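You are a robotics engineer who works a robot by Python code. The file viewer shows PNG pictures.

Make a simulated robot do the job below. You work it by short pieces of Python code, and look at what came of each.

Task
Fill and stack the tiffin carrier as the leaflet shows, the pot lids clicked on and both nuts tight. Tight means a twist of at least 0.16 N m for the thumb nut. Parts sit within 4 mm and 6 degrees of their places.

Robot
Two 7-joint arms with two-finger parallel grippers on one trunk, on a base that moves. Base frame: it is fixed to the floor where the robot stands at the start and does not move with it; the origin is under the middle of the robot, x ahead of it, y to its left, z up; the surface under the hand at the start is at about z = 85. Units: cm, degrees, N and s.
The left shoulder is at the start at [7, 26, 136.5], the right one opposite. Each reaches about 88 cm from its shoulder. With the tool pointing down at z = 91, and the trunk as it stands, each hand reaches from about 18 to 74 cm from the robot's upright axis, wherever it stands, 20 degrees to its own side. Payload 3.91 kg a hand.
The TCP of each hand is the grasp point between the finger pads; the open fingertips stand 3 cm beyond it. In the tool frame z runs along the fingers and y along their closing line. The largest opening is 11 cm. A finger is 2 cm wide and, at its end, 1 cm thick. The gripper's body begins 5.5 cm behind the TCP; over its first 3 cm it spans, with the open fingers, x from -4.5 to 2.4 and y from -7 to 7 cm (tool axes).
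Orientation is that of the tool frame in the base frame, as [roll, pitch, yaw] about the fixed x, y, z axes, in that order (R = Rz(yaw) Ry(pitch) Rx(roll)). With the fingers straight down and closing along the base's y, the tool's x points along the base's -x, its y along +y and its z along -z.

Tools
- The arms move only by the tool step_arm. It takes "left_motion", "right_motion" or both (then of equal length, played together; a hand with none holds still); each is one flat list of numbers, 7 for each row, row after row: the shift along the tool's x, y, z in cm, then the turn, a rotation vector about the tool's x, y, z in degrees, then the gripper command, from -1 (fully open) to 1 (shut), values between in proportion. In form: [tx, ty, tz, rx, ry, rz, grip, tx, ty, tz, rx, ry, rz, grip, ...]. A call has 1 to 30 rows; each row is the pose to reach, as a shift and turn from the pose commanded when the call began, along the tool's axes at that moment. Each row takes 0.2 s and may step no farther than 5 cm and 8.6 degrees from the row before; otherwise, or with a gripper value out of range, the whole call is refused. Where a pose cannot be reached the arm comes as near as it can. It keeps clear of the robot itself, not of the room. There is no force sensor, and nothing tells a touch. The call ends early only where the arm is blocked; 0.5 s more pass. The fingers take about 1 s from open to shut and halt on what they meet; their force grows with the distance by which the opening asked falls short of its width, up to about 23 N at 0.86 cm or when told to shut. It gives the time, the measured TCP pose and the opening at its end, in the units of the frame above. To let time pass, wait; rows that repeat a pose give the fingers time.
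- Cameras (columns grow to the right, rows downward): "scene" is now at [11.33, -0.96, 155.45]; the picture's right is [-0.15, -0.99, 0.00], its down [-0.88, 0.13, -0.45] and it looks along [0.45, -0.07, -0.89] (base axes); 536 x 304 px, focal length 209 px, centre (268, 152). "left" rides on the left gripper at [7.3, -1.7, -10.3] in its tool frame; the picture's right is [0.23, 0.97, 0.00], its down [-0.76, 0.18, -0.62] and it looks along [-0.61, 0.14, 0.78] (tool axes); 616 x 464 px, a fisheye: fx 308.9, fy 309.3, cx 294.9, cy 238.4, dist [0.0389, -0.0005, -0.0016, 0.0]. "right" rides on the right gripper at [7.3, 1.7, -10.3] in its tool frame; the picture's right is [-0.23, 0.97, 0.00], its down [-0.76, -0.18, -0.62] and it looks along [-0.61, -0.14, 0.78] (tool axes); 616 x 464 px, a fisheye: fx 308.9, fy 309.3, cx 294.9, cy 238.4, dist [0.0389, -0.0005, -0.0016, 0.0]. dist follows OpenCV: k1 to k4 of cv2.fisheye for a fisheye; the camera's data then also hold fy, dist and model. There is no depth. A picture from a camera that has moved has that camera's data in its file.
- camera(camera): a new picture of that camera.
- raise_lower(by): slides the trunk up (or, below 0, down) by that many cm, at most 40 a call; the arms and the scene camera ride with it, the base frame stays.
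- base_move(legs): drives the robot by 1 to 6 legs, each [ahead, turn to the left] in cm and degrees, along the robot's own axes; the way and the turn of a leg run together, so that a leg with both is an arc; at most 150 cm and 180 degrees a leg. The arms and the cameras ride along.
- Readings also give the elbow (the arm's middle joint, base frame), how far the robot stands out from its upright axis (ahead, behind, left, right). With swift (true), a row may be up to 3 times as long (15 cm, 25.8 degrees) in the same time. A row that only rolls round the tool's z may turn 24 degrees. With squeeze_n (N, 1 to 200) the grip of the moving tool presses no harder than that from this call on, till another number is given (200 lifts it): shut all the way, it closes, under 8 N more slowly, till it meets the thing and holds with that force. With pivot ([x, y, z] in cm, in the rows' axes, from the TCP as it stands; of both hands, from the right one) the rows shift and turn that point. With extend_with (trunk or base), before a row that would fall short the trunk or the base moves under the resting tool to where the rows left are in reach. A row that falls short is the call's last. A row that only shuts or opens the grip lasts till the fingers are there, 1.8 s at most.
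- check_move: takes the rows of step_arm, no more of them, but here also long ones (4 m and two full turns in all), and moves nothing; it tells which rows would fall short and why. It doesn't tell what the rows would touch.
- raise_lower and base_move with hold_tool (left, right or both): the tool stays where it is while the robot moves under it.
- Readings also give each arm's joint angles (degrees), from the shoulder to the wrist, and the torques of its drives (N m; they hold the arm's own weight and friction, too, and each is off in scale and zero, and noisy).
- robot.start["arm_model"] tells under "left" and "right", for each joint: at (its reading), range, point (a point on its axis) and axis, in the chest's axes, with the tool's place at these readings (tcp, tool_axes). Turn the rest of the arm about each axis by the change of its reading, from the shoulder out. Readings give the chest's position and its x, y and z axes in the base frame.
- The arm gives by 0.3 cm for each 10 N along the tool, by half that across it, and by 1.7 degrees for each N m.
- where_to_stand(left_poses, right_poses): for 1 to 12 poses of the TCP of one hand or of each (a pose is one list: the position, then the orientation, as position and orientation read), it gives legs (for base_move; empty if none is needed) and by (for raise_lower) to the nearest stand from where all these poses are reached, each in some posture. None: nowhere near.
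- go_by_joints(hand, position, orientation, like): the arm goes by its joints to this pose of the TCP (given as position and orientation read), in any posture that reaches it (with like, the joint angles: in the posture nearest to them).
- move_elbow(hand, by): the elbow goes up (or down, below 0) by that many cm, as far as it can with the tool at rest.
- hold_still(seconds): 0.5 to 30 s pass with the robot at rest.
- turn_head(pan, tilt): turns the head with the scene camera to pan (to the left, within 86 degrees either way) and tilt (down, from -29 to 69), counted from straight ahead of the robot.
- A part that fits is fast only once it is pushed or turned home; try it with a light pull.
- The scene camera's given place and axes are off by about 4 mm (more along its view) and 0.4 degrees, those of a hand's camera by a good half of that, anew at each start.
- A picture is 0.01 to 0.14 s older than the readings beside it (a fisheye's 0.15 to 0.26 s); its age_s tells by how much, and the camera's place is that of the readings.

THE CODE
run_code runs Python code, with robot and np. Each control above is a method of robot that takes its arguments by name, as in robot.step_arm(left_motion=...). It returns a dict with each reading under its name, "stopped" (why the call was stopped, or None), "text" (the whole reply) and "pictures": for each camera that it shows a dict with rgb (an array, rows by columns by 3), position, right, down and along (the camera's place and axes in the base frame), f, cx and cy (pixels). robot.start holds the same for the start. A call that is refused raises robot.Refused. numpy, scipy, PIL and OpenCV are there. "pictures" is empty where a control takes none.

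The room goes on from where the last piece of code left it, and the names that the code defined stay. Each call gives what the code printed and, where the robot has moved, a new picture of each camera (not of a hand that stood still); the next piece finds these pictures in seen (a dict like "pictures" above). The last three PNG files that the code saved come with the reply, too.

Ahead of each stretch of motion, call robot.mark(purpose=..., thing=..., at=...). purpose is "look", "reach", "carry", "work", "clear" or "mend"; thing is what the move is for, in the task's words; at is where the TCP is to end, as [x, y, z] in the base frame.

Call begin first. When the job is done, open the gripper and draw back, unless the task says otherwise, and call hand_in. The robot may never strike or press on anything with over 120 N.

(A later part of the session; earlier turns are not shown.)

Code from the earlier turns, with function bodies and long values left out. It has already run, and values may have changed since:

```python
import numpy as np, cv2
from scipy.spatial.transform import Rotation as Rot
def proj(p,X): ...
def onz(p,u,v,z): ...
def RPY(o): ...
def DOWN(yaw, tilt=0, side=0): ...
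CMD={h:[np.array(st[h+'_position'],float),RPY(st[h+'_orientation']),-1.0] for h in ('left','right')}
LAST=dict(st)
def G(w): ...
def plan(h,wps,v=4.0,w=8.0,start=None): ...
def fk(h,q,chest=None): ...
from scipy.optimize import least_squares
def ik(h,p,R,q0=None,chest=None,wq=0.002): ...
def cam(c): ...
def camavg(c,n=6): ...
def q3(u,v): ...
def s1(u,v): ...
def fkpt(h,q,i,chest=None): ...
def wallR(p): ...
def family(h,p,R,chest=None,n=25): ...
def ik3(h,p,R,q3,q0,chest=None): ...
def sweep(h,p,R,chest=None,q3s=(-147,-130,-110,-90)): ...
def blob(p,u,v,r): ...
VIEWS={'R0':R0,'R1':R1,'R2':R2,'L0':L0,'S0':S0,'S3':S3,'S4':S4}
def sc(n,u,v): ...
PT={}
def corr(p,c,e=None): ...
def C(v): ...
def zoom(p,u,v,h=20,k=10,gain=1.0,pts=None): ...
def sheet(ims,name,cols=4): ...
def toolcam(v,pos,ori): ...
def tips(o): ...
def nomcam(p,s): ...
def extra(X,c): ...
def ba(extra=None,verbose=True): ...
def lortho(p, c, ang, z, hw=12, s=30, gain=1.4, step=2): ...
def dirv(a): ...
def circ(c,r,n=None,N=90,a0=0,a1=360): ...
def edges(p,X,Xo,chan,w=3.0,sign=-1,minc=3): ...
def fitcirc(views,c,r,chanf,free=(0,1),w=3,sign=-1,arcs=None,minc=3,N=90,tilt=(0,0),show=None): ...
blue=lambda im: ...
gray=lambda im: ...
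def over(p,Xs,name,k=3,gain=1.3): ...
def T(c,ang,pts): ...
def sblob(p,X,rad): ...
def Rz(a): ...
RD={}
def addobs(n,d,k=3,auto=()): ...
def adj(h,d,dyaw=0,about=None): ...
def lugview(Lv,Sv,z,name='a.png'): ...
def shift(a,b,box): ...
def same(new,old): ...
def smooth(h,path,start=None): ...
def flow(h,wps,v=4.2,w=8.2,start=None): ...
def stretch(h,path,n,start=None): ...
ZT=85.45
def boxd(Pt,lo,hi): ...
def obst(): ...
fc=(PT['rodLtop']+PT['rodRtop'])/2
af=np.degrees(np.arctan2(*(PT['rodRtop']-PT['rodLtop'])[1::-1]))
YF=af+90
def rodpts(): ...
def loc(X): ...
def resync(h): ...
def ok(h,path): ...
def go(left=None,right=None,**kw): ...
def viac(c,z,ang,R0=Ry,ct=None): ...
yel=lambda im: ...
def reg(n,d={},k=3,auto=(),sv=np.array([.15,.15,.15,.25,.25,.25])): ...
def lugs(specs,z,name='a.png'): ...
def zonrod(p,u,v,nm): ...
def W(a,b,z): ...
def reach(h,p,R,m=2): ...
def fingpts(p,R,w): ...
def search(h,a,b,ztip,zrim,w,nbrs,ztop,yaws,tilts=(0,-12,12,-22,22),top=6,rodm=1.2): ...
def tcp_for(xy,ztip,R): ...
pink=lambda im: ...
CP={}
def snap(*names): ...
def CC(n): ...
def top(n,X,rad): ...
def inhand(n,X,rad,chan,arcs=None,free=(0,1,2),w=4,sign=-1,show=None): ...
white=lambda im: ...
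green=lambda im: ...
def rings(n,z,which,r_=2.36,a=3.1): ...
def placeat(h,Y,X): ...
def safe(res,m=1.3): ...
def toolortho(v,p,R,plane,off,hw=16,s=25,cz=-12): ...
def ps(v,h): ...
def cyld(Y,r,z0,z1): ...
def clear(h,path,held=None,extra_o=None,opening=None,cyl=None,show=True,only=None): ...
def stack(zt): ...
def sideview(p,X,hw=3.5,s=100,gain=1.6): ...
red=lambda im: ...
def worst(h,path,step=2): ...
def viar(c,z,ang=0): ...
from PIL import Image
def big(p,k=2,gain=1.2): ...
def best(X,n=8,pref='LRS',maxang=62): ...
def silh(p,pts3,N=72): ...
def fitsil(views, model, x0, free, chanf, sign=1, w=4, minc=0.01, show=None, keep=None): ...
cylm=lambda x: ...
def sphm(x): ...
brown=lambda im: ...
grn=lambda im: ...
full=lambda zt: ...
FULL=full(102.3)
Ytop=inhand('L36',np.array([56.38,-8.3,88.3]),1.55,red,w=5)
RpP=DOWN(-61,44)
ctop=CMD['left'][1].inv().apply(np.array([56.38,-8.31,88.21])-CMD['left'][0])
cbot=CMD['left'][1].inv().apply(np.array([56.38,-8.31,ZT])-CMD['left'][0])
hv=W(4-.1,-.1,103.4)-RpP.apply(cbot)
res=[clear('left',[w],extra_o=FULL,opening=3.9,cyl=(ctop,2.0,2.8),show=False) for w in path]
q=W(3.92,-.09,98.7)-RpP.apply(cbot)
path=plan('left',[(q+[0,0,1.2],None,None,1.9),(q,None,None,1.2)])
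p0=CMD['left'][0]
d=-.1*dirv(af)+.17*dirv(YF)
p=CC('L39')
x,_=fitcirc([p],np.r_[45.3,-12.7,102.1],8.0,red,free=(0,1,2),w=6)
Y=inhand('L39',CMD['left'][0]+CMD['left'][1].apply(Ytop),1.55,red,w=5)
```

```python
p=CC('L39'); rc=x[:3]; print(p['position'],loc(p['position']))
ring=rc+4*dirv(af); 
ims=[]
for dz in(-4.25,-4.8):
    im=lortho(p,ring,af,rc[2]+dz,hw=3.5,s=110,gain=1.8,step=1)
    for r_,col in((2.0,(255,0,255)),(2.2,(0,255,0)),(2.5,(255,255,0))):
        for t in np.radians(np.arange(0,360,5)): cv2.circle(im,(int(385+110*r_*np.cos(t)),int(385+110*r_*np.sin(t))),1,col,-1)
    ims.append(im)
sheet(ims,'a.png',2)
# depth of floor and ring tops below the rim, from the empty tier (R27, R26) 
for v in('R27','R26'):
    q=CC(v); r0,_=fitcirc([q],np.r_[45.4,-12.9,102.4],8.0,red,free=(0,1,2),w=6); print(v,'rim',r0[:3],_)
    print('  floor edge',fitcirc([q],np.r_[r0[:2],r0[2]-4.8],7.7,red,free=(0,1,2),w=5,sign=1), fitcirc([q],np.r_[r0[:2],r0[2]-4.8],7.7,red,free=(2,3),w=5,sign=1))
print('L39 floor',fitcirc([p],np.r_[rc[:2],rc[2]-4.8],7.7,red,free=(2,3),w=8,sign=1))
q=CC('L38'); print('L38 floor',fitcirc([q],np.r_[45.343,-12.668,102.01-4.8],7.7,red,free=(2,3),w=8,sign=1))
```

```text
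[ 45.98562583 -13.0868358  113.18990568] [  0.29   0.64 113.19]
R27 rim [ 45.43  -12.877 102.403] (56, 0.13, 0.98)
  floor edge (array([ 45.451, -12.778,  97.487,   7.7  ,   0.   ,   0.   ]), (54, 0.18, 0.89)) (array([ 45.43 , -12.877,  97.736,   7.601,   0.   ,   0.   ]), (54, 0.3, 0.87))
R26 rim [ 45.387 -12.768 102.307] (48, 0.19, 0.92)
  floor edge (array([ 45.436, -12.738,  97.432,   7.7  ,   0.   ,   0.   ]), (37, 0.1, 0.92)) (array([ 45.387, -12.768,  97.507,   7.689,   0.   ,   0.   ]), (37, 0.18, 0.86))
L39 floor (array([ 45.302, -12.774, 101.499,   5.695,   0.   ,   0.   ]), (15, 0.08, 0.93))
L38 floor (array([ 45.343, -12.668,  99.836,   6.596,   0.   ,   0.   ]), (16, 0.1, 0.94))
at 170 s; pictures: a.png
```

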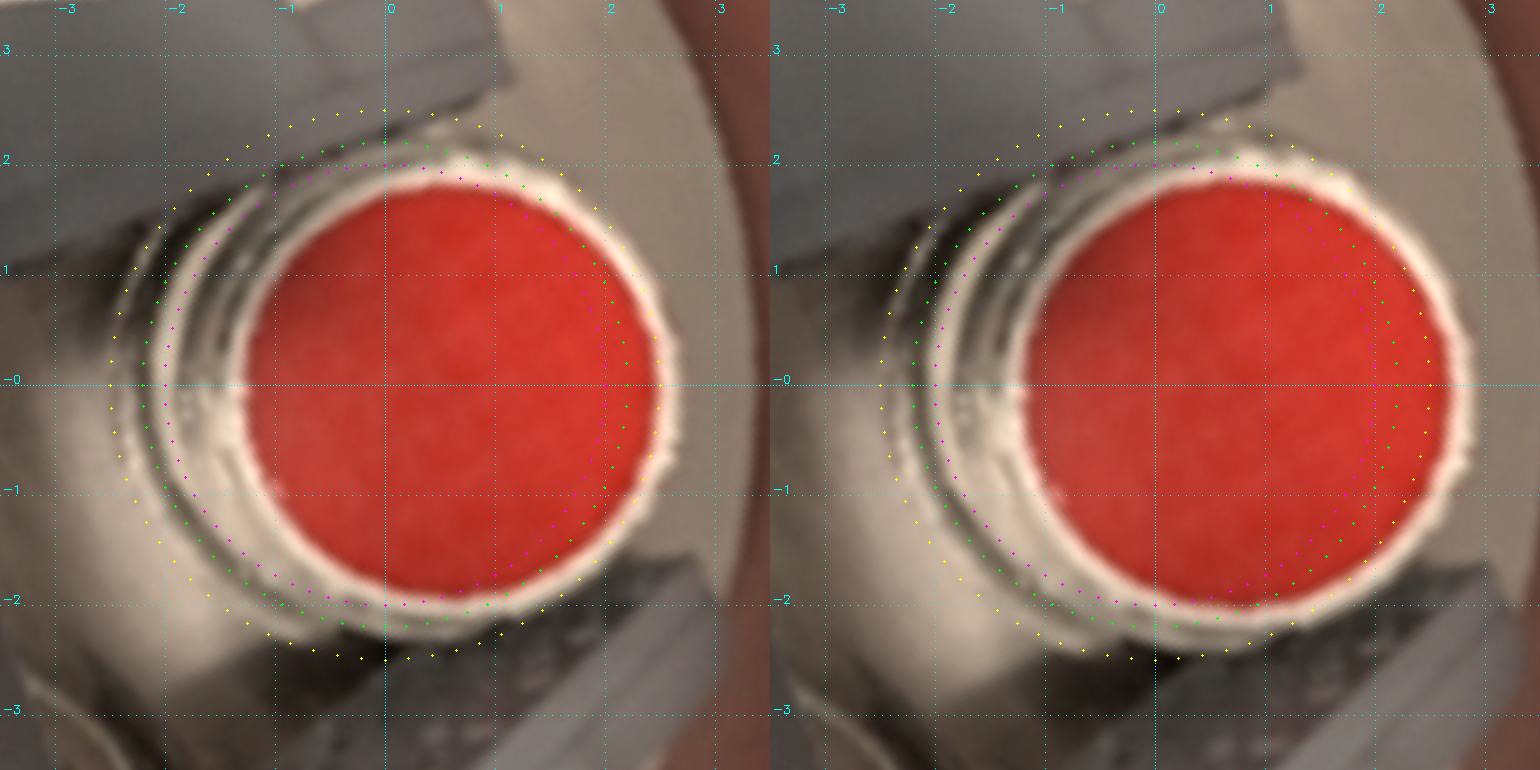

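```python
sheet([zoom(VIEWS[v],285,225,h=45,k=6,gain=1.9) for v in('L36','L37','L39')],'a.png',3)
q=CC('L36')
for z in(92.0,97.15):
    print(z,fitcirc([q],np.r_[fc[:2],z],8.0,(lambda im:im[...,1]) ,free=(0,1,2),w=8,sign=-1 if z>95 else 1,arcs=[[(-30,70)]]) )
over(q,[circ([*fc[:2],z],8,N=120) for z in(92,97.15)]+[PT['standFR'],circ([56.38,-8.31,88.21],1.8,N=36),circ([56.38,-8.31,87.56],2,N=36),circ([56.38,-8.31,ZT],2,N=36)],'b.png',k=3)
print(fitsil([q],cylm,[56.38,-8.31,ZT,2.0,2.15],[0,1,3],gray,sign=-1,w=3,minc=2))
```

```text
Traceback (most recent call last):
  File "code111", line 4, in <module>
    print(z,fitcirc([q],np.r_[fc[:2],z],8.0,(lambda im:im[...,1]) ,free=(0,1,2),w=8,sign=-1 if z>95 else 1,arcs=[[(-30,70)]]) )
            ~~~~~~~^^^^^^^^^^^^^^^^^^^^^^^^^^^^^^^^^^^^^^^^^^^^^^^^^^^^^^^^^^^^^^^^^^^^^^^^^^^^^^^^^^^^^^^^^^^^^^^^^^^^^^^^^^
  File "code20", line 32, in fitcirc
    s=least_squares(f,x[free],loss='cauchy',f_scale=.4); x[free]=s.x
  File "code20", line 31, in f
    return np.concatenate([((proj(p,pts(z,arc)[i])-q)*n).sum(1) for p,arc,i,q,n in E])
           ~~~~~~~~~~~~~~^^^^^^^^^^^^^^^^^^^^^^^^^^^^^^^^^^^^^^^^^^^^^^^^^^^^^^^^^^^^^
ValueError: need at least one array to concatenate
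at 170 s; pictures: a.png
```

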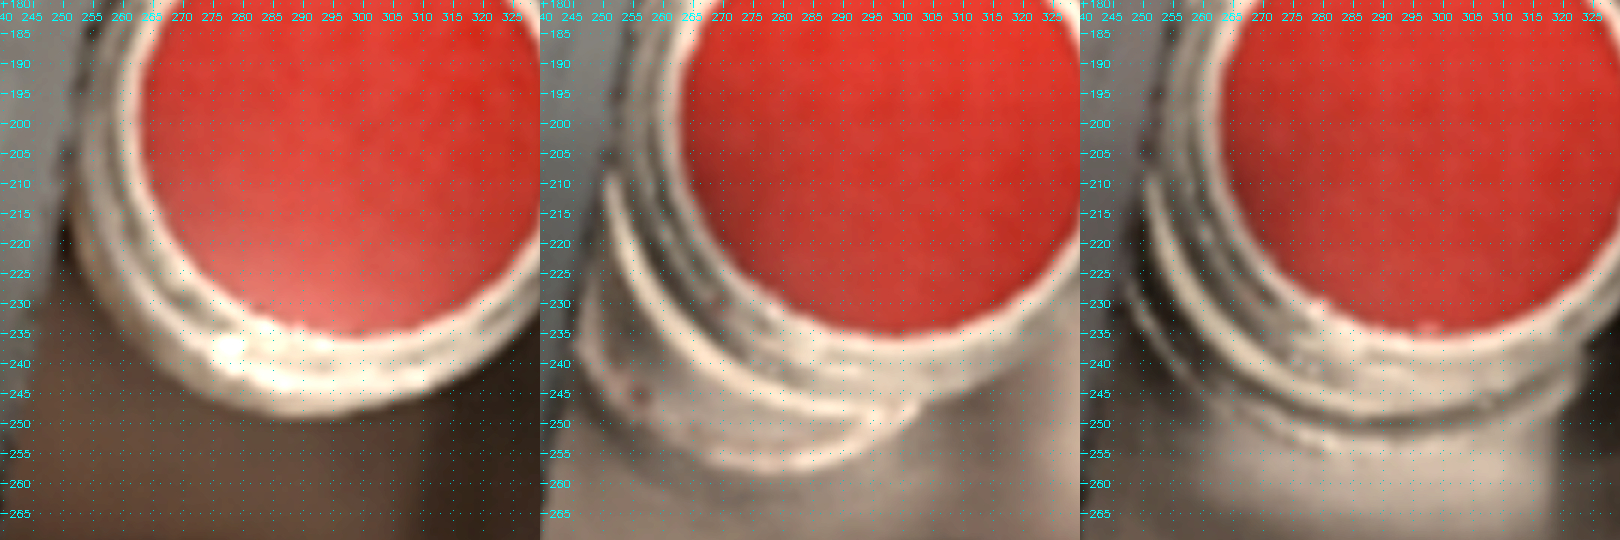

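```python
def edgepts(p,c,r,chanf,arc,w=8,sign=-1,minc=2,N=90,up=False):
    P=circ(c,r,Rot.identity(),N,*arc); Q=P+[0,0,.1] if up else circ(c,r+.1,Rot.identity(),N,*arc)
    e=edges(p,P,Q,chanf(p['rgb'].astype(float)),w,sign,minc); return np.array([a[1] for a in e])
for v in('L34','L35','L36'):
    q=CC(v); A=edgepts(q,[*fc[:2],92.0],8,lambda im:im[...,0]-im[...,2],(-20,70),sign=1,up=True,w=10); B=edgepts(q,[*fc[:2],97.15],8,lambda im:im[...,1],(-10,70),sign=-1,up=True,w=14)
    u0=proj(q,PT['standFR']); print(v,len(A),len(B),u0)
    def f(e):
        o=[]
        for U,z in((A,92.0),(B,97.15)):
            if len(U):
                Xs=np.array([onz(q,u,w,z+e[2]) for u,w in U]); o.append(np.linalg.norm(Xs[:,:2]-fc[:2]-e[:2],axis=1)-8)
        return np.concatenate(o)
    s=least_squares(f,np.zeros(3),loss='cauchy',f_scale=.02); print(s.x.round(2),np.median(abs(s.fun)).round(3))
sheet([zoom(VIEWS[v],*proj(CC(v),PT['standFR']),h=15,k=15,gain=1.6,pts=proj(CC(v),PT['standFR'])) for v in('L34','L35','L36')],'a.png',3)
```

```text
L34 84 90 [279.14463912  39.60444451]
[-0.1   0.02 -0.4 ] 0.011
L35 83 90 [273.10999054  42.81384784]
[-0.11  0.11 -0.22] 0.009
L36 84 90 [273.10999054  42.81384784]
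[-0.21  0.21 -0.13] 0.01
at 170 s; pictures: a.png
```

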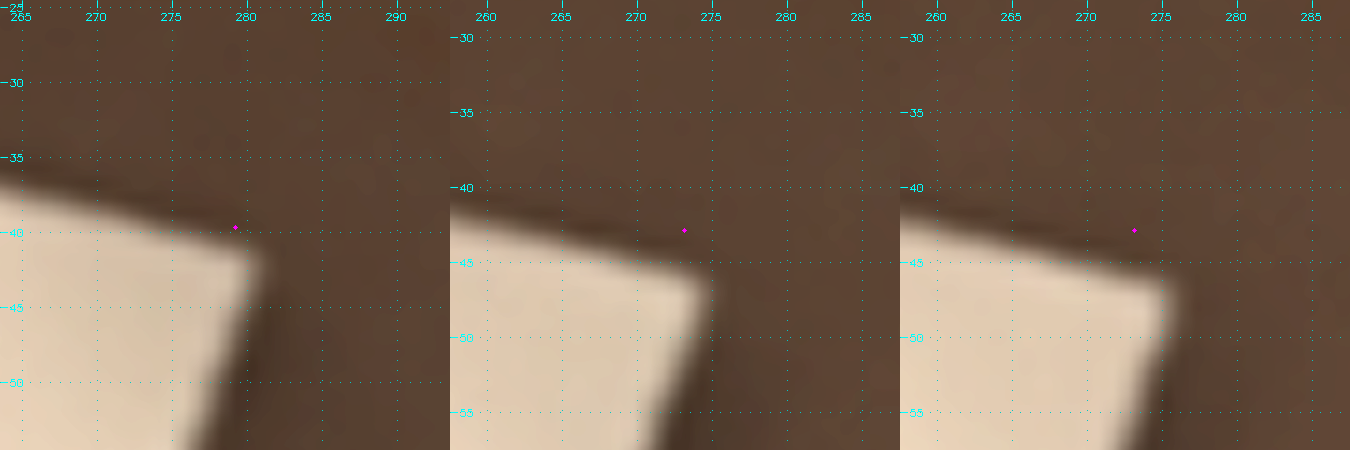

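```python
for v in('L37','L38','L39'):
    q=CC(v); r0,_=fitcirc([q],np.r_[45.3,-12.7,102.0],8.0,red,free=(0,1,2),w=8)
    A=edgepts(q,[*r0[:2],r0[2]-4.9],7.6,lambda im:im[...,1],(-50,35),sign=-1,w=8,minc=1)
    zs=[least_squares(lambda z:np.linalg.norm(onz(q,u,w,z[0])[:2]-r0[:2])-7.7,[97.3]).x[0] for u,w in A]
    Y=inhand(v,CP[v][0]+CP[v][1].apply(Ytop),1.6,red,w=5)
    print(v,'rim',r0[:3],'floor z if r=7.7',np.percentile(zs,[20,50,80]).round(2),len(A))
```

```text
L37 [ 45.73  -16.816 105.938   1.6  ] (90, 0.1, 1.0) tool [0.01 0.05 1.87]
L37 rim [ 45.207 -12.807 102.272] floor z if r=7.7 [97.23 97.28 97.32] 90
L38 [ 45.743 -16.838 101.231   1.6  ] (90, 0.1, 1.0) tool [0.   0.06 1.87]
L38 rim [ 45.343 -12.669 102.01 ] floor z if r=7.7 [97.02 97.07 97.12] 87
L39 [ 45.898 -16.715  99.735   1.6  ] (90, 0.09, 1.0) tool [0.01 0.06 1.87]
L39 rim [ 45.302 -12.773 101.691] floor z if r=7.7 [96.73 96.77 96.8 ] 88
at 170 s; pictures: none, as the robot has not moved
```

```python
robot.mark(purpose='clear',thing='pot',at=list(CMD['left'][0]+[0,0,9]))
go(left=plan('left',[(None,None,4.7)])); snap('L40')
q=CC('L40'); r0,_=fitcirc([q],np.r_[45.3,-12.7,102.0],8.0,red,free=(0,1,2),w=8); print(loc(r0[:3]))
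x,_=fitcirc([q],[45.9,-16.7,99.9],1.6,red,free=(0,1,2),w=7); print(loc(x[:3]),_, loc(x[:3])-loc(r0[:3]))
sheet([zoom(VIEWS[v],295,205,h=62,k=6,gain=1.7) for v in('L39','L40')],'a.png',2)
```

```text
left t 170.7 pos [45.46, -15.51, 101.31] ori [-179.7, -44.3, -61.1] open 4.63 err [0.15 0.04 0.24] q [74.9, 1.2, -104.3, 99.9, -33.5, -38.7, -74.5]
[-1.7000e-01 -2.0000e-02  1.0201e+02]
[3.880e+00 4.000e-02 9.973e+01] (90, 0.1, 1.0) [ 4.05  0.06 -2.28]
at 171 s; pictures: scene, left, a.png
```

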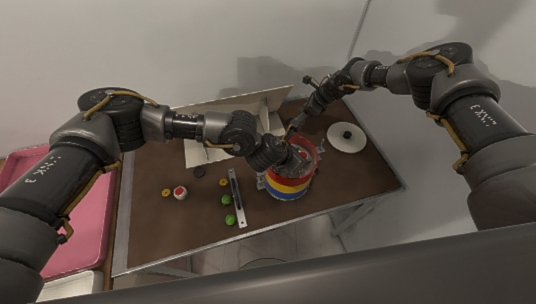

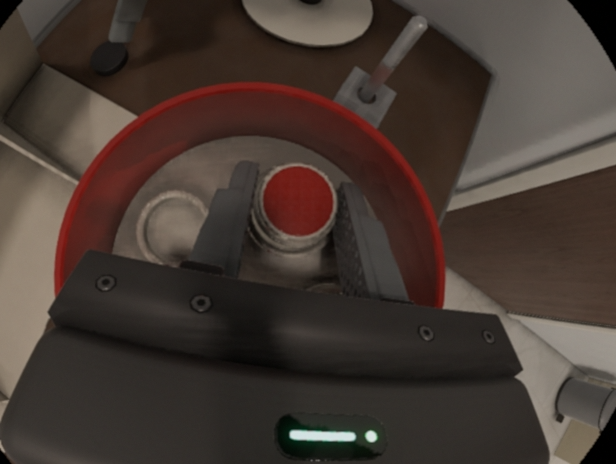

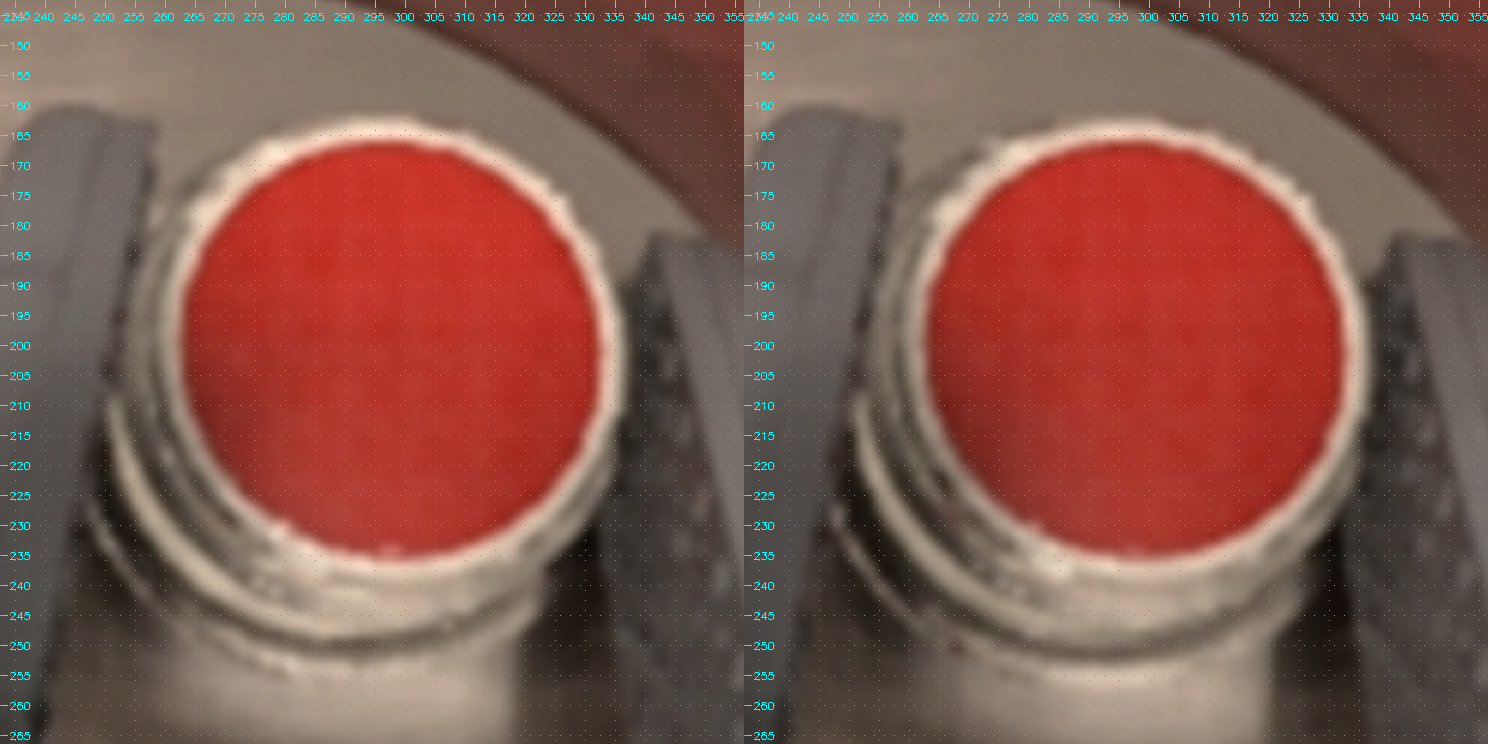

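```python
import time
r=robot.camera(camera='left'); print(r['text'][:300]); print({k:v for k,v in r['pictures']['left'].items() if k!='rgb'})
a=r['pictures']['left']
time.sleep(.5)
r=robot.camera(camera='left'); print(r['text'][:300]); b=r['pictures']['left']
sheet([zoom(v,295,205,h=62,k=6,gain=1.7) for v in(a,b)],'a.png',2)
```

```text
taken
{'position': array([ 46.  , -12.88, 113.8 ]), 'right': array([-0.7723, -0.616 ,  0.155 ]), 'down': array([-0.6317,  0.7704, -0.0858]), 'along': array([-0.0666, -0.1642, -0.9842]), 'f': 308.9, 'cx': 294.9, 'cy': 238.4, 'fy': 309.3, 'dist': array([ 0.0389, -0.0005, -0.0016,  0.    ]), 'model': 'fisheye', 'age_s': 0.23}
taken
at 171 s; pictures: a.png
```

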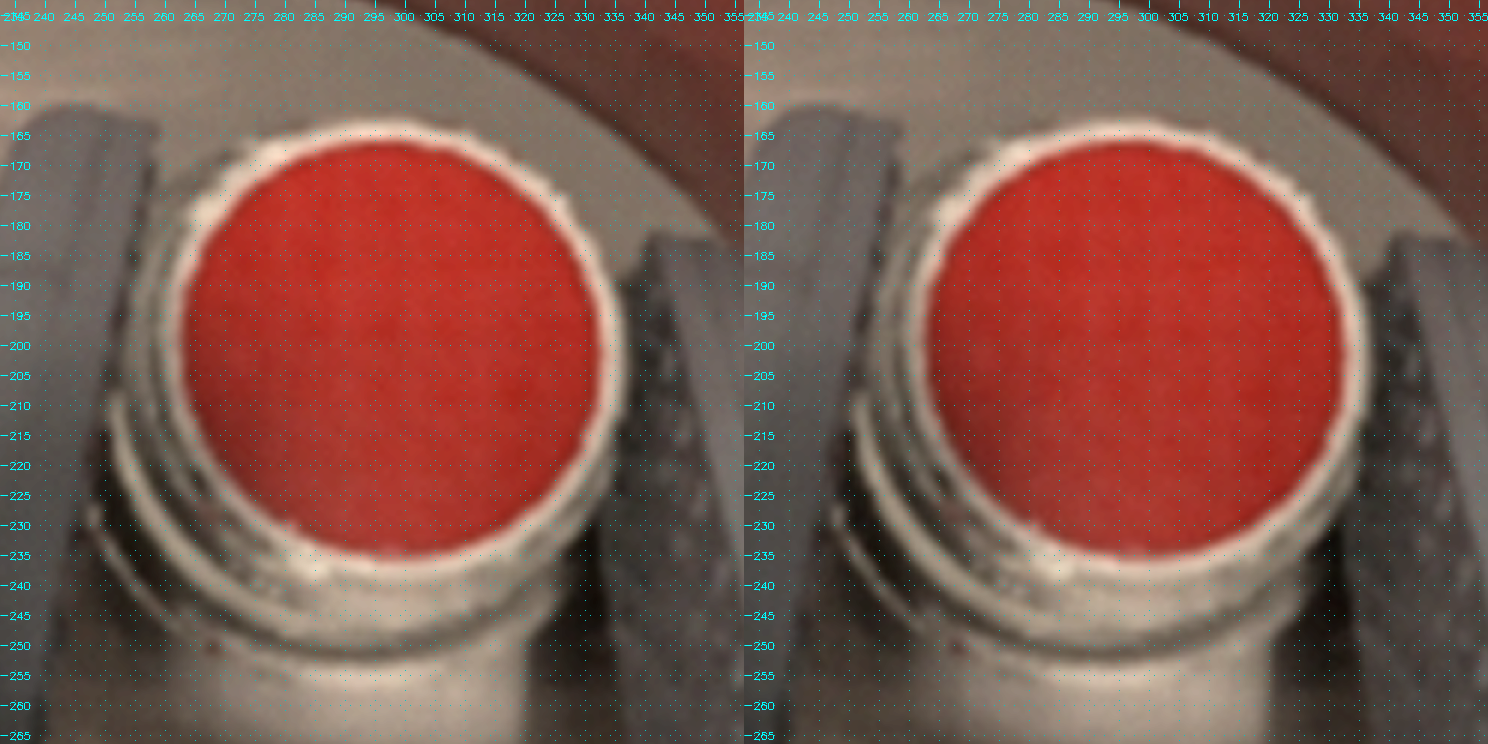

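```python
def ease(path,h=None):
    a=path[-2] if len(path)>1 else tuple(CMD[h]); b=path[-1]
    def mix(t): return (a[0]+(b[0]-a[0])*t,a[1]*Rot.from_rotvec((a[1].inv()*b[1]).as_rotvec()*t),b[2])
    d=np.linalg.norm(b[0]-a[0]); t=1-min(.25,.06/max(d,1e-6))
    return list(path[:-1])+[mix(t),b]
ZF=97.4
print('potL'); search('left',-4,0,ZF+1.2,102.3,4.8,[(4,0,2)],100.3,range(-130,-30,10),tilts=(0,8,15,22,30))
print('ball far'); search('left',0,4.6,ZF+.8,102.3,4.2,[(4,0,2),(-4,0,2)],100.3,list(range(-60,70,10))+[-150,-140,140,150,160,170],tilts=(0,-12,12,22,-22))
print('ball near'); search('left',0,-4.6,ZF+.8,102.3,4.2,[(4,0,2),(-4,0,2),(0,4.6,1.6)],100.7,list(range(-60,70,10))+[-150,-140,140,150,160,170],tilts=(0,-12,12,22,-22))
print('lidL'); search('left',-4,0,99.6,102.3,5.2,[(4,0,2),(0,4.6,1.6),(0,-4.6,1.6)],100.7,range(-130,-30,10),tilts=(0,8,15,22,30))
print('lidR'); search('right',4,0,99.6,102.3,5.2,[(-4,0,2.2),(0,4.6,1.6),(0,-4.6,1.6)],100.7,list(range(-120,130,10)),tilts=(30,),top=10)
```

```text
potL
   score,yaw,tilt,wall,nb,rod,m_low,m_high (np.float64(3.2), -80, 0, np.float64(1.3), np.float64(5.3), 1.3, np.float64(7.6), np.float64(8.2))
   score,yaw,tilt,wall,nb,rod,m_low,m_high (np.float64(3.1), -70, 0, np.float64(0.9), np.float64(4.9), 1.2, np.float64(7.6), np.float64(8.2))
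   score,yaw,tilt,wall,nb,rod,m_low,m_high (np.float64(3.1), -90, 0, np.float64(1.1), np.float64(5.0), 1.2, np.float64(7.6), np.float64(8.2))
ball far
   score,yaw,tilt,wall,nb,rod,m_low,m_high (np.float64(2.12), 10, 0, np.float64(1.0), np.float64(1.6), 3.9000000000000004, np.float64(0.6), np.float64(1.4))
   score,yaw,tilt,wall,nb,rod,m_low,m_high (np.float64(1.77), 10, 12, np.float64(1.1), np.float64(1.4), 4.4, np.float64(0.2), np.float64(0.8))
   score,yaw,tilt,wall,nb,rod,m_low,m_high (np.float64(1.77), 0, 12, np.float64(0.8), np.float64(1.2), 4.1, np.float64(1.9), np.float64(2.5))
   score,yaw,tilt,wall,nb,rod,m_low,m_high (np.float64(1.63), 0, 0, np.float64(0.7), np.float64(1.4), 3.5, np.float64(0.6), np.float64(1.4))
   score,yaw,tilt,wall,nb,rod,m_low,m_high (np.float64(1.59), -10, 12, np.float64(0.5), np.float64(0.9), 4.1, np.float64(3.7), np.float64(4.1))
   score,yaw,tilt,wall,nb,rod,m_low,m_high (np.float64(1.33), 20, 0, np.float64(0.6), np.float64(1.2), 4.1, np.float64(0.6), np.float64(1.4))
ball near
   score,yaw,tilt,wall,nb,rod,m_low,m_high (np.float64(2.17), 10, -12, np.float64(1.1), np.float64(1.4), 4.4, np.float64(1.8), np.float64(3.1))
   score,yaw,tilt,wall,nb,rod,m_low,m_high (np.float64(2.02), 10, 0, np.float64(1.0), np.float64(1.6), 5.0, np.float64(0.2), np.float64(0.8))
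   score,yaw,tilt,wall,nb,rod,m_low,m_high (np.float64(1.93), 20, -12, np.float64(0.7), np.float64(1.0), 4.1, np.float64(3.6), np.float64(4.8))
   score,yaw,tilt,wall,nb,rod,m_low,m_high (np.float64(1.74), 30, -12, np.float64(0.4), np.float64(0.8), 4.3, np.float64(5.2), np.float64(6.8))
   score,yaw,tilt,wall,nb,rod,m_low,m_high (np.float64(1.74), -150, 12, np.float64(0.4), np.float64(0.8), 4.3, np.float64(5.2), np.float64(6.8))
   score,yaw,tilt,wall,nb,rod,m_low,m_high (np.float64(1.53), 0, 0, np.float64(0.7), np.float64(1.4), 5.0, np.float64(0.2), np.float64(0.8))
lidL
   score,yaw,tilt,wall,nb,rod,m_low,m_high (np.float64(3.7), -80, 0, np.float64(1.5), np.float64(1.5), 1.8, np.float64(7.6), np.float64(8.2))
   score,yaw,tilt,wall,nb,rod,m_low,m_high (np.float64(3.7), -90, 0, np.float64(1.2), np.float64(1.2), 1.8, np.float64(7.6), np.float64(8.2))
   score,yaw,tilt,wall,nb,rod,m_low,m_high (np.float64(3.6), -70, 0, np.float64(1.1), np.float64(1.0), 1.7, np.float64(7.6), np.float64(8.2))
   score,yaw,tilt,wall,nb,rod,m_low,m_high (np.float64(3.5), -100, 0, np.float64(0.9), np.float64(0.8), 1.6, np.float64(7.6), np.float64(8.2))
   score,yaw,tilt,wall,nb,rod,m_low,m_high (np.float64(3.42), -60, 0, np.float64(0.8), np.float64(0.8), 1.6, np.float64(7.6), np.float64(8.2))
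   score,yaw,tilt,wall,nb,rod,m_low,m_high (np.float64(3.08), -110, 0, np.float64(0.6), np.float64(0.8), 1.7, np.float64(7.6), np.float64(8.2))
lidR
   score,yaw,tilt,wall,nb,rod,m_low,m_high (np.float64(3.08), -80, 30, np.float64(1.2), np.float64(1.6), 4.3, np.float64(7.0), np.float64(7.0))
   score,yaw,tilt,wall,nb,rod,m_low,m_high (np.float64(2.63), -90, 30, np.float64(0.9), np.float64(1.3), 4.2, np.float64(7.0), np.float64(7.0))
   score,yaw,tilt,wall,nb,rod,m_low,m_high (np.float64(2.37), -70, 30, np.float64(0.8), np.float64(1.1), 4.2, np.float64(7.0), np.float64(7.0))
   score,yaw,tilt,wall,nb,rod,m_low,m_high (np.float64(1.99), -100, 30, np.float64(0.6), np.float64(0.9), 4.3, np.float64(7.0), np.float64(7.0))
   score,yaw,tilt,wall,nb,rod,m_low,m_high (np.float64(1.76), -60, 30, np.float64(0.5), np.float64(0.8), 4.1, np.float64(7.0), np.float64(7.0))
   score,yaw,tilt,wall,nb,rod,m_low,m_high (np.float64(1.45), -110, 30, np.float64(0.4), np.float64(0.8), 3.8, np.float64(7.0), np.float64(7.0))
at 171 s; pictures: none, as the robot has not moved
```

```python
p0=CMD['left'][0]; RpL=DOWN(-82,0); gL=np.r_[PT['potL'][:2],ZT+1.2+3]
path=flow('left',[(p0+[0,0,2.5],None,4.7,2.5),(p0+[-.3,.8,7],None,4.7,4),([45,-9,113],DOWN(-68,33),5.2),([45,3,112],DOWN(-76,20),5.6),([44.8,18,103],DOWN(-82,6),5.8),(gL+[0,0,5.5],RpL,5.8,3.5)])
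path=ease(path)
res=[clear('left',[w],extra_o=FULL,show=False) for w in path]; print([min(v[0] for v in r.values()) for r in res])
robot.mark(purpose='reach',thing='second pot',at=list(gL))
go(left=path); snap('L41','S31')
x,_=fitcirc([CC('L41')],PT['potL'],1.58,red,free=(0,1,3),w=7); print(x,_,x[:3]-PT['potL'])
sheet([zoom(VIEWS['S31'],288,160,h=30,k=14,gain=1.3,pts=proj(C('S31'),circ(W(4,0,100.16),1.6,N=24)))],'a.png',1)
```

```text
[1.1, 1.2, 2.4, 4.4, 5.4, 6.7, 4.3, 2.8, 4.1, 6.9, 10.0, 10.6, 10.2, 9.9, 9.6, 9.5, 9.4, 9.3, 9.3, 9.3]
left t 175.1 pos [44.7, 24.98, 95.14] ori [180.0, 0.0, -81.9] open 5.79 err [-0.   -0.12 -0.01] q [85.0, 34.6, -116.1, 109.2, -63.6, -13.0, -99.4]
[44.481 25.364 88.208  1.561  0.     0.   ] (90, 0.09, 1.0) [-0.21912861  0.26121387 -0.00048421]
at 175 s; pictures: scene, left, a.png
```

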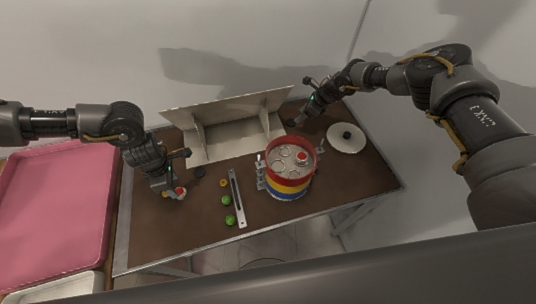

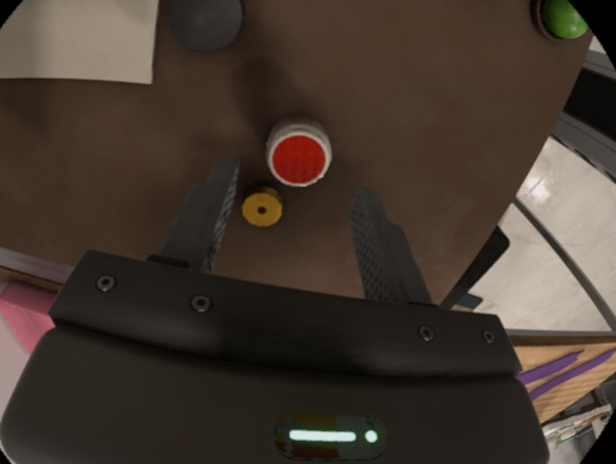

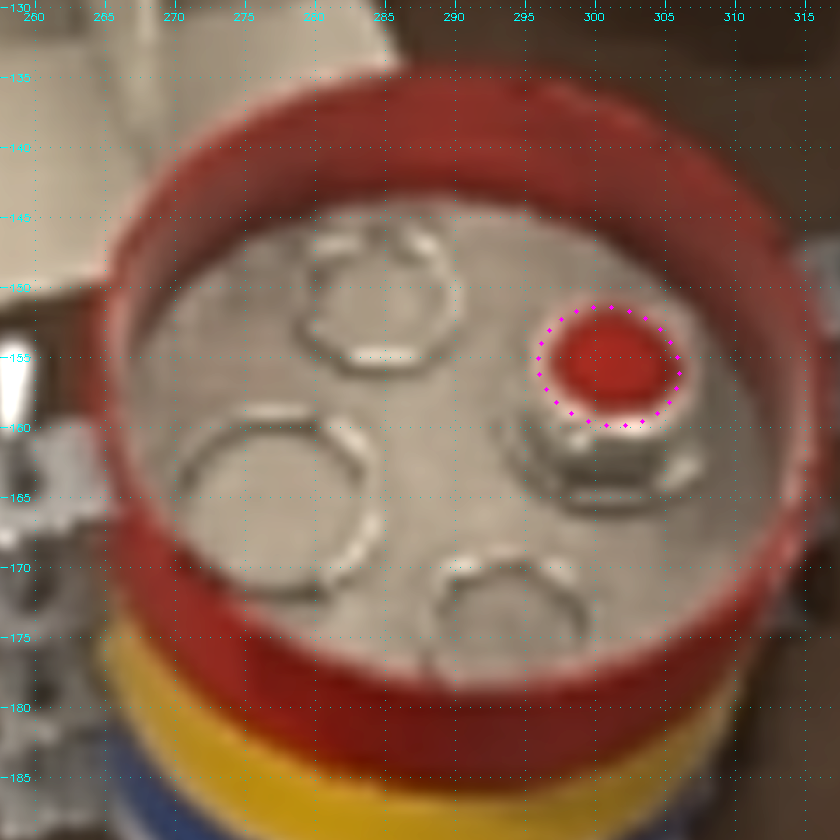

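```python
gL=np.array([44.52,25.25,ZT+1.2+3])
go(left=ease(plan('left',[(gL+[0,0,1.5],None,None,2.2),(gL,None,None,1.5)])),quiet=True)
go(left=plan('left',[(None,None,0)]),squeeze_n=14); snap('L42')
q=CC('L42')
x,_=fitcirc([q],[44.52,25.3,88.21],1.58,red,free=(0,1,3),w=7); print(x,_)
potm=lambda x: np.vstack([circ([x[0],x[1],x[2]],x[3],N=72),circ([x[0],x[1],x[2]+2.15],x[3],N=72),circ([x[0],x[1],x[2]+x[4]],x[3]-.2,N=72)])
print(fitsil([q],potm,[x[0],x[1],ZT,2.0,2.76],[0,1,2],gray,sign=-1,w=4,minc=2,show='a.png'))
```

```text
left t 177.7 pos [44.43, 25.13, 89.63] ori [180.0, 0.1, -82.0] open 3.88 err [-0.09 -0.12 -0.02] q [78.4, 33.3, -117.4, 102.5, -58.7, -16.3, -105.0]
[44.426 25.491 88.21   1.599  0.     0.   ] (90, 0.1, 1.0)
(array([44.483, 25.369, 85.606,  2.   ,  2.76 ]), (54, 0.31, 0.74))
at 178 s; pictures: scene, left, a.png
```

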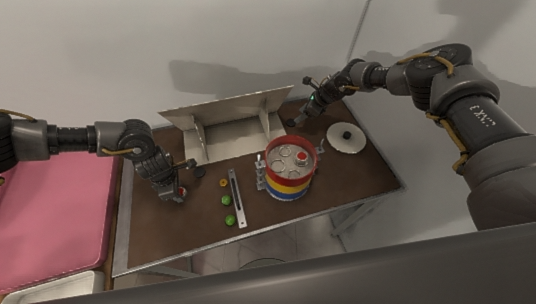

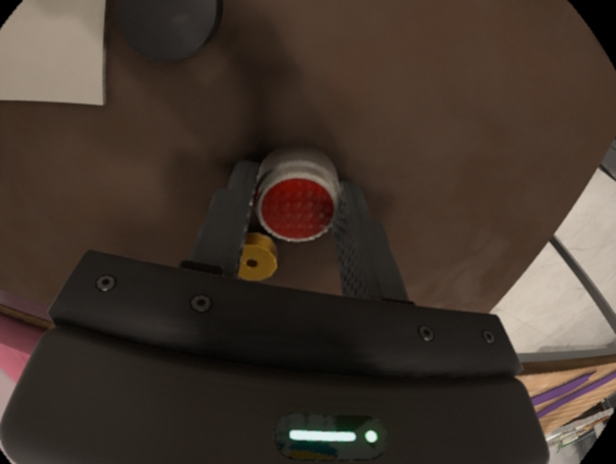

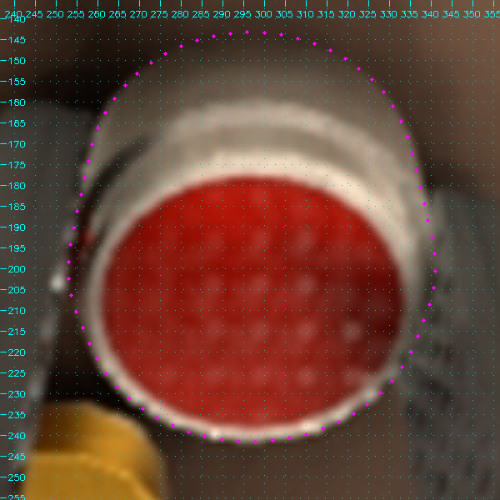

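```python
p0=CMD['left'][0]; cbot=RpL.inv().apply(np.array([44.43,25.49,ZT])-p0); ctop=cbot+[0,0,-2.76]
hv=W(-4.12,-.05,99.1)-RpL.apply(cbot); print(hv,loc(hv))
path=ease(flow('left',[(p0+[0,-.3,3],None,None,3),([44.7,17,104],None,None,4.5),([44.8,5,112.6],None,None,4.5),([44.9,-5.5,113.2],None,None,4),(hv+[0,-.5,7.5],None,None,2.5),(hv+[0,0,2.5],None,None,2.6),(hv,None,None,1.3)]))
res=[clear('left',[w],extra_o=FULL,opening=3.9,cyl=(ctop,2.0,2.8),show=False) for w in path]; print([min((v[0],k) for k,v in r.items()) for r in res])
assert min(min(v[0] for v in r.values()) for r in res)>1.2
robot.mark(purpose='carry',thing='second pot',at=list(hv-[0,0,1.7]))
go(left=path); snap('L43')
q=CC('L43'); r0,_=fitcirc([q],np.r_[45.3,-12.8,102.2],8.0,red,free=(0,1,2),w=10); print('rim',loc(r0[:3]),_)
x,_=fitcirc([q],hv+RpL.apply(ctop),1.6,red,free=(0,1,2),w=6); print('pot',loc(x[:3]),_)
x,_=fitcirc([q],W(3.9,0,100.1),1.6,red,free=(0,1,2),w=8); print('potR',loc(x[:3]),_)
Image.fromarray(lortho(q,fc,af,r0[2]-4.35,hw=9,s=55,gain=1.5,step=1)).save('a.png')
```

```text
[ 44.77769688  -9.05419847 103.3       ] [-3.870e+00  1.000e-02  1.033e+02]
[(8.3, 'stand'), (8.3, 'stand'), (8.6, 'stand'), (9.5, 'stand'), (9.7, 'stand'), (9.9, 'stand'), (10.1, 'stand'), (10.5, 'stand'), (11.0, 'stand'), (9.4, 'rodL'), (6.4, 'rodL'), (3.3, 'rodL'), (1.8, 'rodL'), (1.6, 'rodL'), (2.3, 'rodL'), (3.7, 'rodL'), (2.8, 'tiers'), (1.9, 'tiers'), (1.9, 'tiers'), (1.9, 'tiers'), (1.9, 'tiers'), (1.9, 'tiers')]
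left t 182.2 pos [44.8, -9.06, 103.13] ori [-179.9, -0.1, -81.9] open 3.88 err [ 0.02 -0.01 -0.17] q [96.1, -16.3, -113.8, 82.4, -65.3, 9.1, -72.5]
rim [-3.8000e-01 -6.0000e-02  1.0206e+02] (56, 0.19, 0.91)
pot [-4.1400e+00 -6.0000e-02  1.0181e+02] (90, 0.1, 0.99)
potR [ 3.560e+00 -3.000e-02  9.966e+01] (68, 0.11, 1.0)
at 182 s; pictures: scene, left, a.png
```

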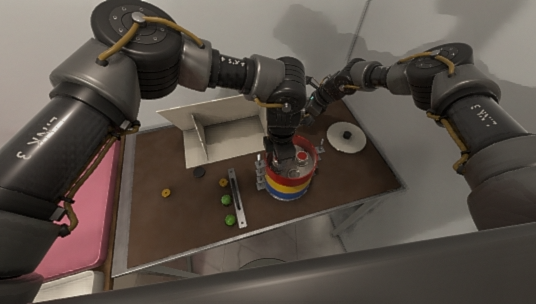

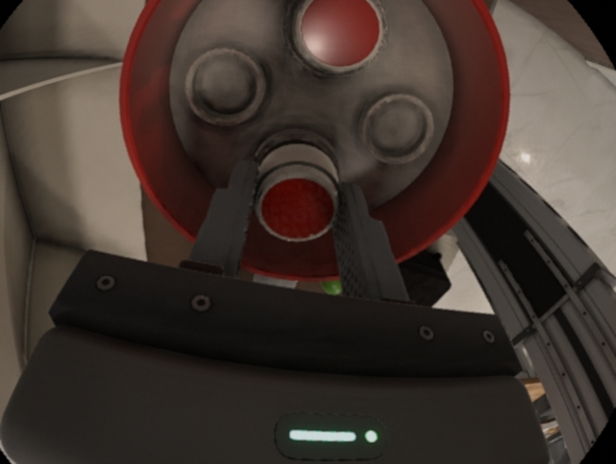

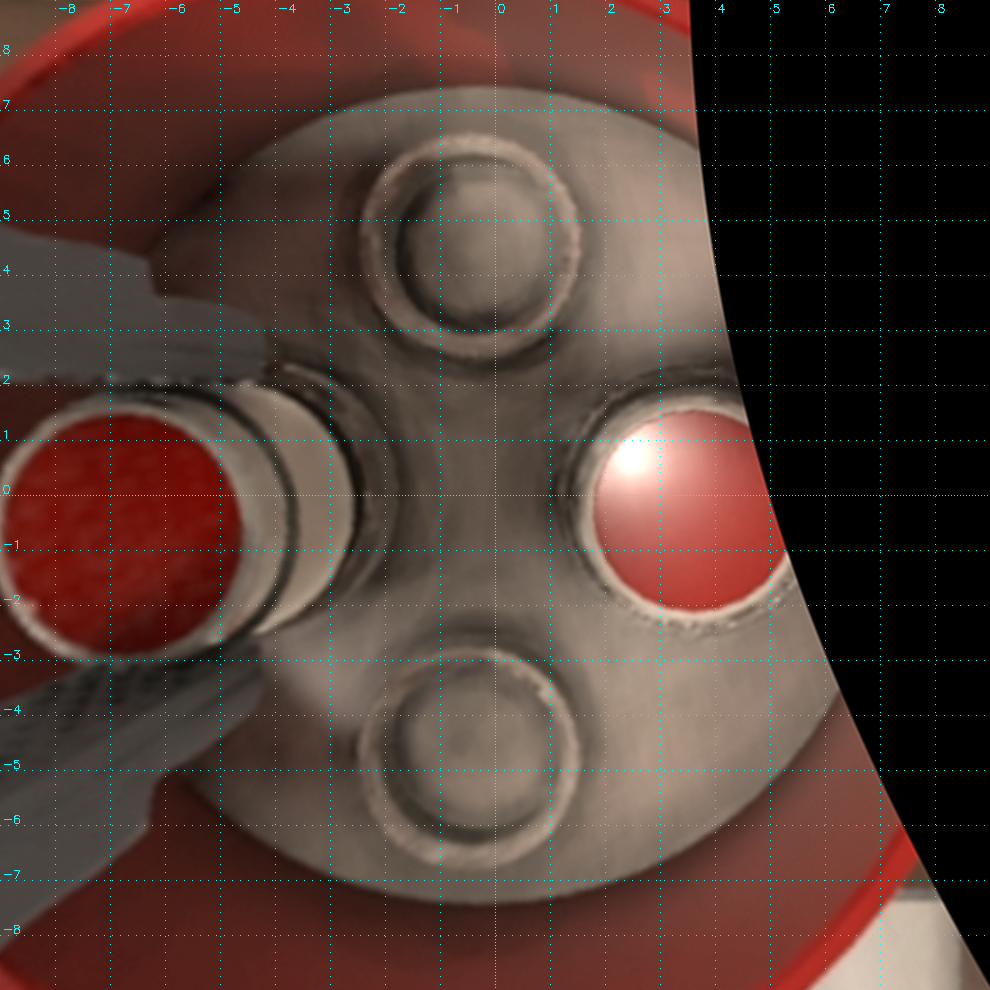

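```python
def ease(path,h=None,ds=(.25,.06,.012)):
    a=path[-2] if len(path)>1 else tuple(CMD[h]); b=path[-1]
    def mix(t): return (a[0]+(b[0]-a[0])*t,a[1]*Rot.from_rotvec((a[1].inv()*b[1]).as_rotvec()*t),b[2])
    d=np.linalg.norm(b[0]-a[0])
    return list(path[:-1])+[mix(1-x/d) for x in ds if x<.6*d]+[b]
p0=CMD['left'][0]; d=-.27*dirv(af)
go(left=ease(plan('left',[(p0+d+[0,0,-.6],None,None,1),(p0+d+[0,0,-1.85],None,None,.7)]))); snap('L44')
q=CC('L44'); r0,_=fitcirc([q],np.r_[45.3,-12.6,102.2],8.0,red,free=(0,1,2),w=12); print('rim',loc(r0[:3]),_)
x,_=fitcirc([q],CMD['left'][0]+RpL.apply(ctop),1.6,red,free=(0,1,2),w=6); print('pot',loc(x[:3]),_)
x,_=fitcirc([q],W(3.6,0,100.0),1.6,red,free=(0,1,2),w=10); print('potR',loc(x[:3]),_)
Image.fromarray(lortho(q,fc,af,r0[2]-4.35,hw=9,s=55,gain=1.5,step=1)).save('a.png')
```

```text
left t 183.5 pos [44.7, -8.7, 101.43] ori [180.0, 0.0, -81.9] open 3.88 err [-0.04  0.09 -0.02] q [94.2, -16.2, -115.2, 81.7, -64.4, 7.8, -73.2]
rim [ -0.22  -0.11 102.26] (45, 0.12, 1.0)
pot [-4.410e+00 -6.000e-02  9.996e+01] (90, 0.1, 1.0)
potR [ 3.740e+00 -7.000e-02  9.994e+01] (57, 0.11, 1.0)
at 184 s; pictures: scene, left, a.png
```

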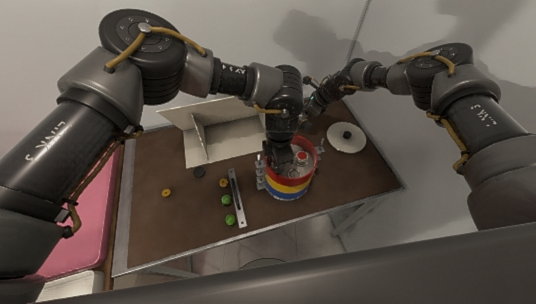

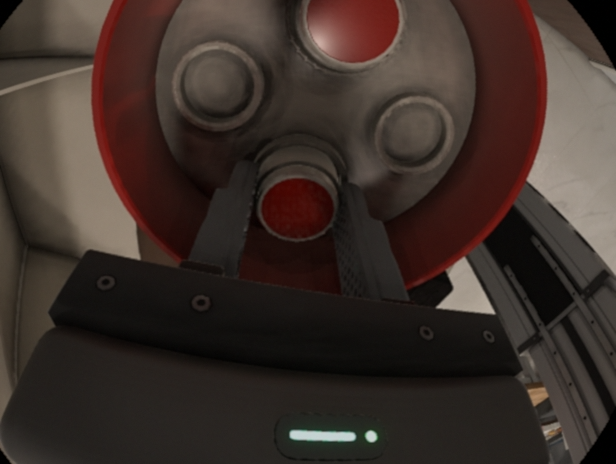

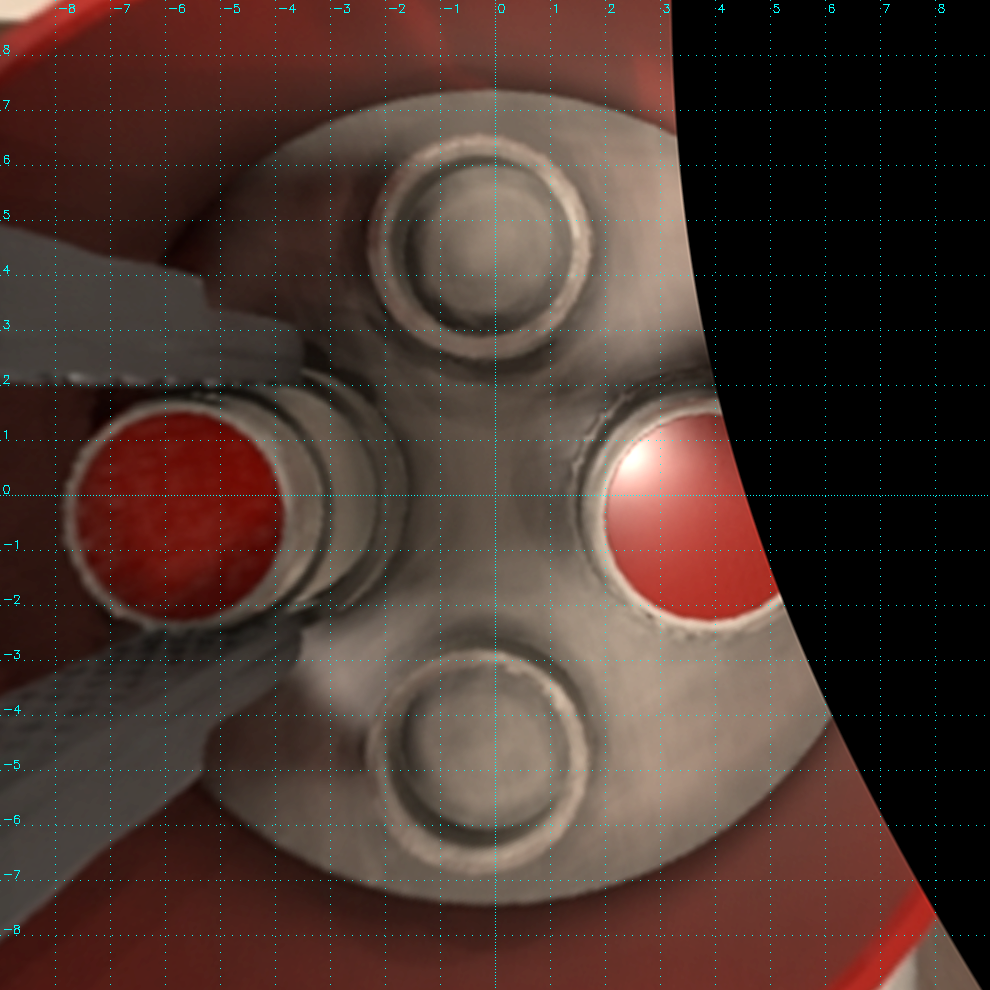

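```python
p0=CMD['left'][0]
hand=np.array([PT['barnear'][:2]+(PT['barfar'][:2]-PT['barnear'][:2])*t for t in np.linspace(.22,.78,30)])
HANDLE=np.vstack([np.c_[hand+s*dirv(af)[:2]*.6,np.full(30,z)] for s in(-1,1) for z in(88.5,89.5)])
LUGS=np.vstack([[W(a,b,z) for a in(-11.1,-10,-9,9,10,11.1) for b in(-1.1,0,1.1)] for z in(86.2,91.3,96.4,101.6)])
OB=dict(FULL,handle=HANDLE,lugs=LUGS)
Rb=DOWN(-60,0); gb=np.r_[PT['ballF'][:2],ZT+.95+3]
clear('left',[(gb+[0,0,d],Rb,G(4.6)) for d in(0,3,6,9)],extra_o=OB)
rel=plan('left',[(None,None,4.8)])
path=ease(flow('left',[(p0+[0,-.1,3],None,4.8,3),(p0+[-.1,0,8],None,4.8,4),([43.5,-5,112.3],DOWN(-78),4.8),([41.5,3,111],DOWN(-70),4.8),([40,8.6,103],DOWN(-62),4.8),(gb+[0,0,5.5],Rb,4.8,3.5)],start=rel[-1]))
res=[clear('left',[w],extra_o=OB,show=False) for w in path]; print([min((v[0],k,v[1]) for k,v in r.items()) for r in res]); ok('left',path)
```

```text
left 4 {'rodL': (4.0, 'cam', 2), 'tiers': (5.8, 'cam', 1), 'handle': (0.7, 'fing', 0), 'lugs': (2.6, 'cam', 0)}
[(1.2, 'rodL', 'back'), (1.7, 'tiers', 'fing'), (1.9, 'tiers', 'fing'), (2.5, 'tiers', 'fing'), (4.1, 'tiers', 'fing'), (3.4, 'rodL', 'fing'), (2.4, 'rodL', 'fing'), (2.7, 'rodL', 'fing'), (5.5, 'rodL', 'fing'), (7.2, 'lugs', 'fing'), (8.0, 'lugs', 'fing'), (6.2, 'rodL', 'cam'), (4.5, 'rodL', 'cam'), (3.7, 'rodL', 'cam'), (3.2, 'handle', 'fing'), (2.8, 'handle', 'fing'), (2.6, 'handle', 'fing'), (2.6, 'handle', 'fing'), (2.5, 'handle', 'fing')]
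at 184 s; pictures: scene
```

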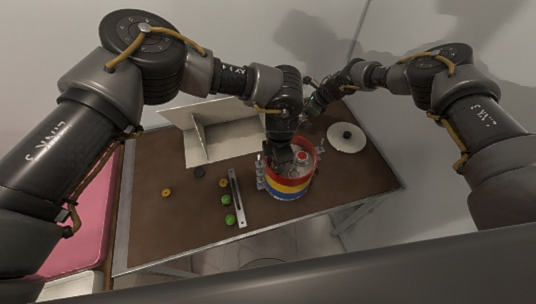

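```python
Rb=DOWN(-67,0); clear('left',[(gb+[0,0,d],Rb,G(4.6)) for d in(0,3,6,9)],extra_o=OB)
path=ease(flow('left',[(p0+[0,-.1,3],None,4.8,3),(p0+[-.1,0,8],None,4.8,4),([43.5,-5,112.3],DOWN(-80),4.8),([41.5,3,111],DOWN(-75),4.8),([40,8.8,103],DOWN(-69),4.8),(gb+[0,0,5.5],Rb,4.8,3.5)],start=rel[-1]))
robot.mark(purpose='clear',thing='second pot',at=list(p0+[0,0,8]))
go(left=rel,quiet=True)
robot.mark(purpose='reach',thing='green ball',at=list(gb))
go(left=path); snap('L45','S32')
def ball(v,X,free=(0,1),r=1.6,show=None): 
    x,i=fitsil([CC(v)],sphm,[*X,r],free,grn,sign=-1,w=8,minc=2,show=show); print(v,x,i); return x[:3]
ball('L45',PT['ballF'],(0,1,3),show='a.png')
```

```text
left 4 {'rodL': (3.6, 'cam', 2), 'tiers': (5.4, 'cam', 1), 'handle': (1.1, 'fing', 0), 'lugs': (2.3, 'cam', 0)}
left t 188.5 pos [39.7, 9.13, 95.0] ori [179.8, 0.0, -66.9] open 4.79 err [ 0.05 -0.12  0.1 ] q [86.1, 9.1, -119.5, 111.1, -62.7, -13.9, -57.3]
L45 [39.575  9.551 87.1    1.589] (62, 0.27, 0.81)
at 189 s; pictures: scene, left, a.png
```

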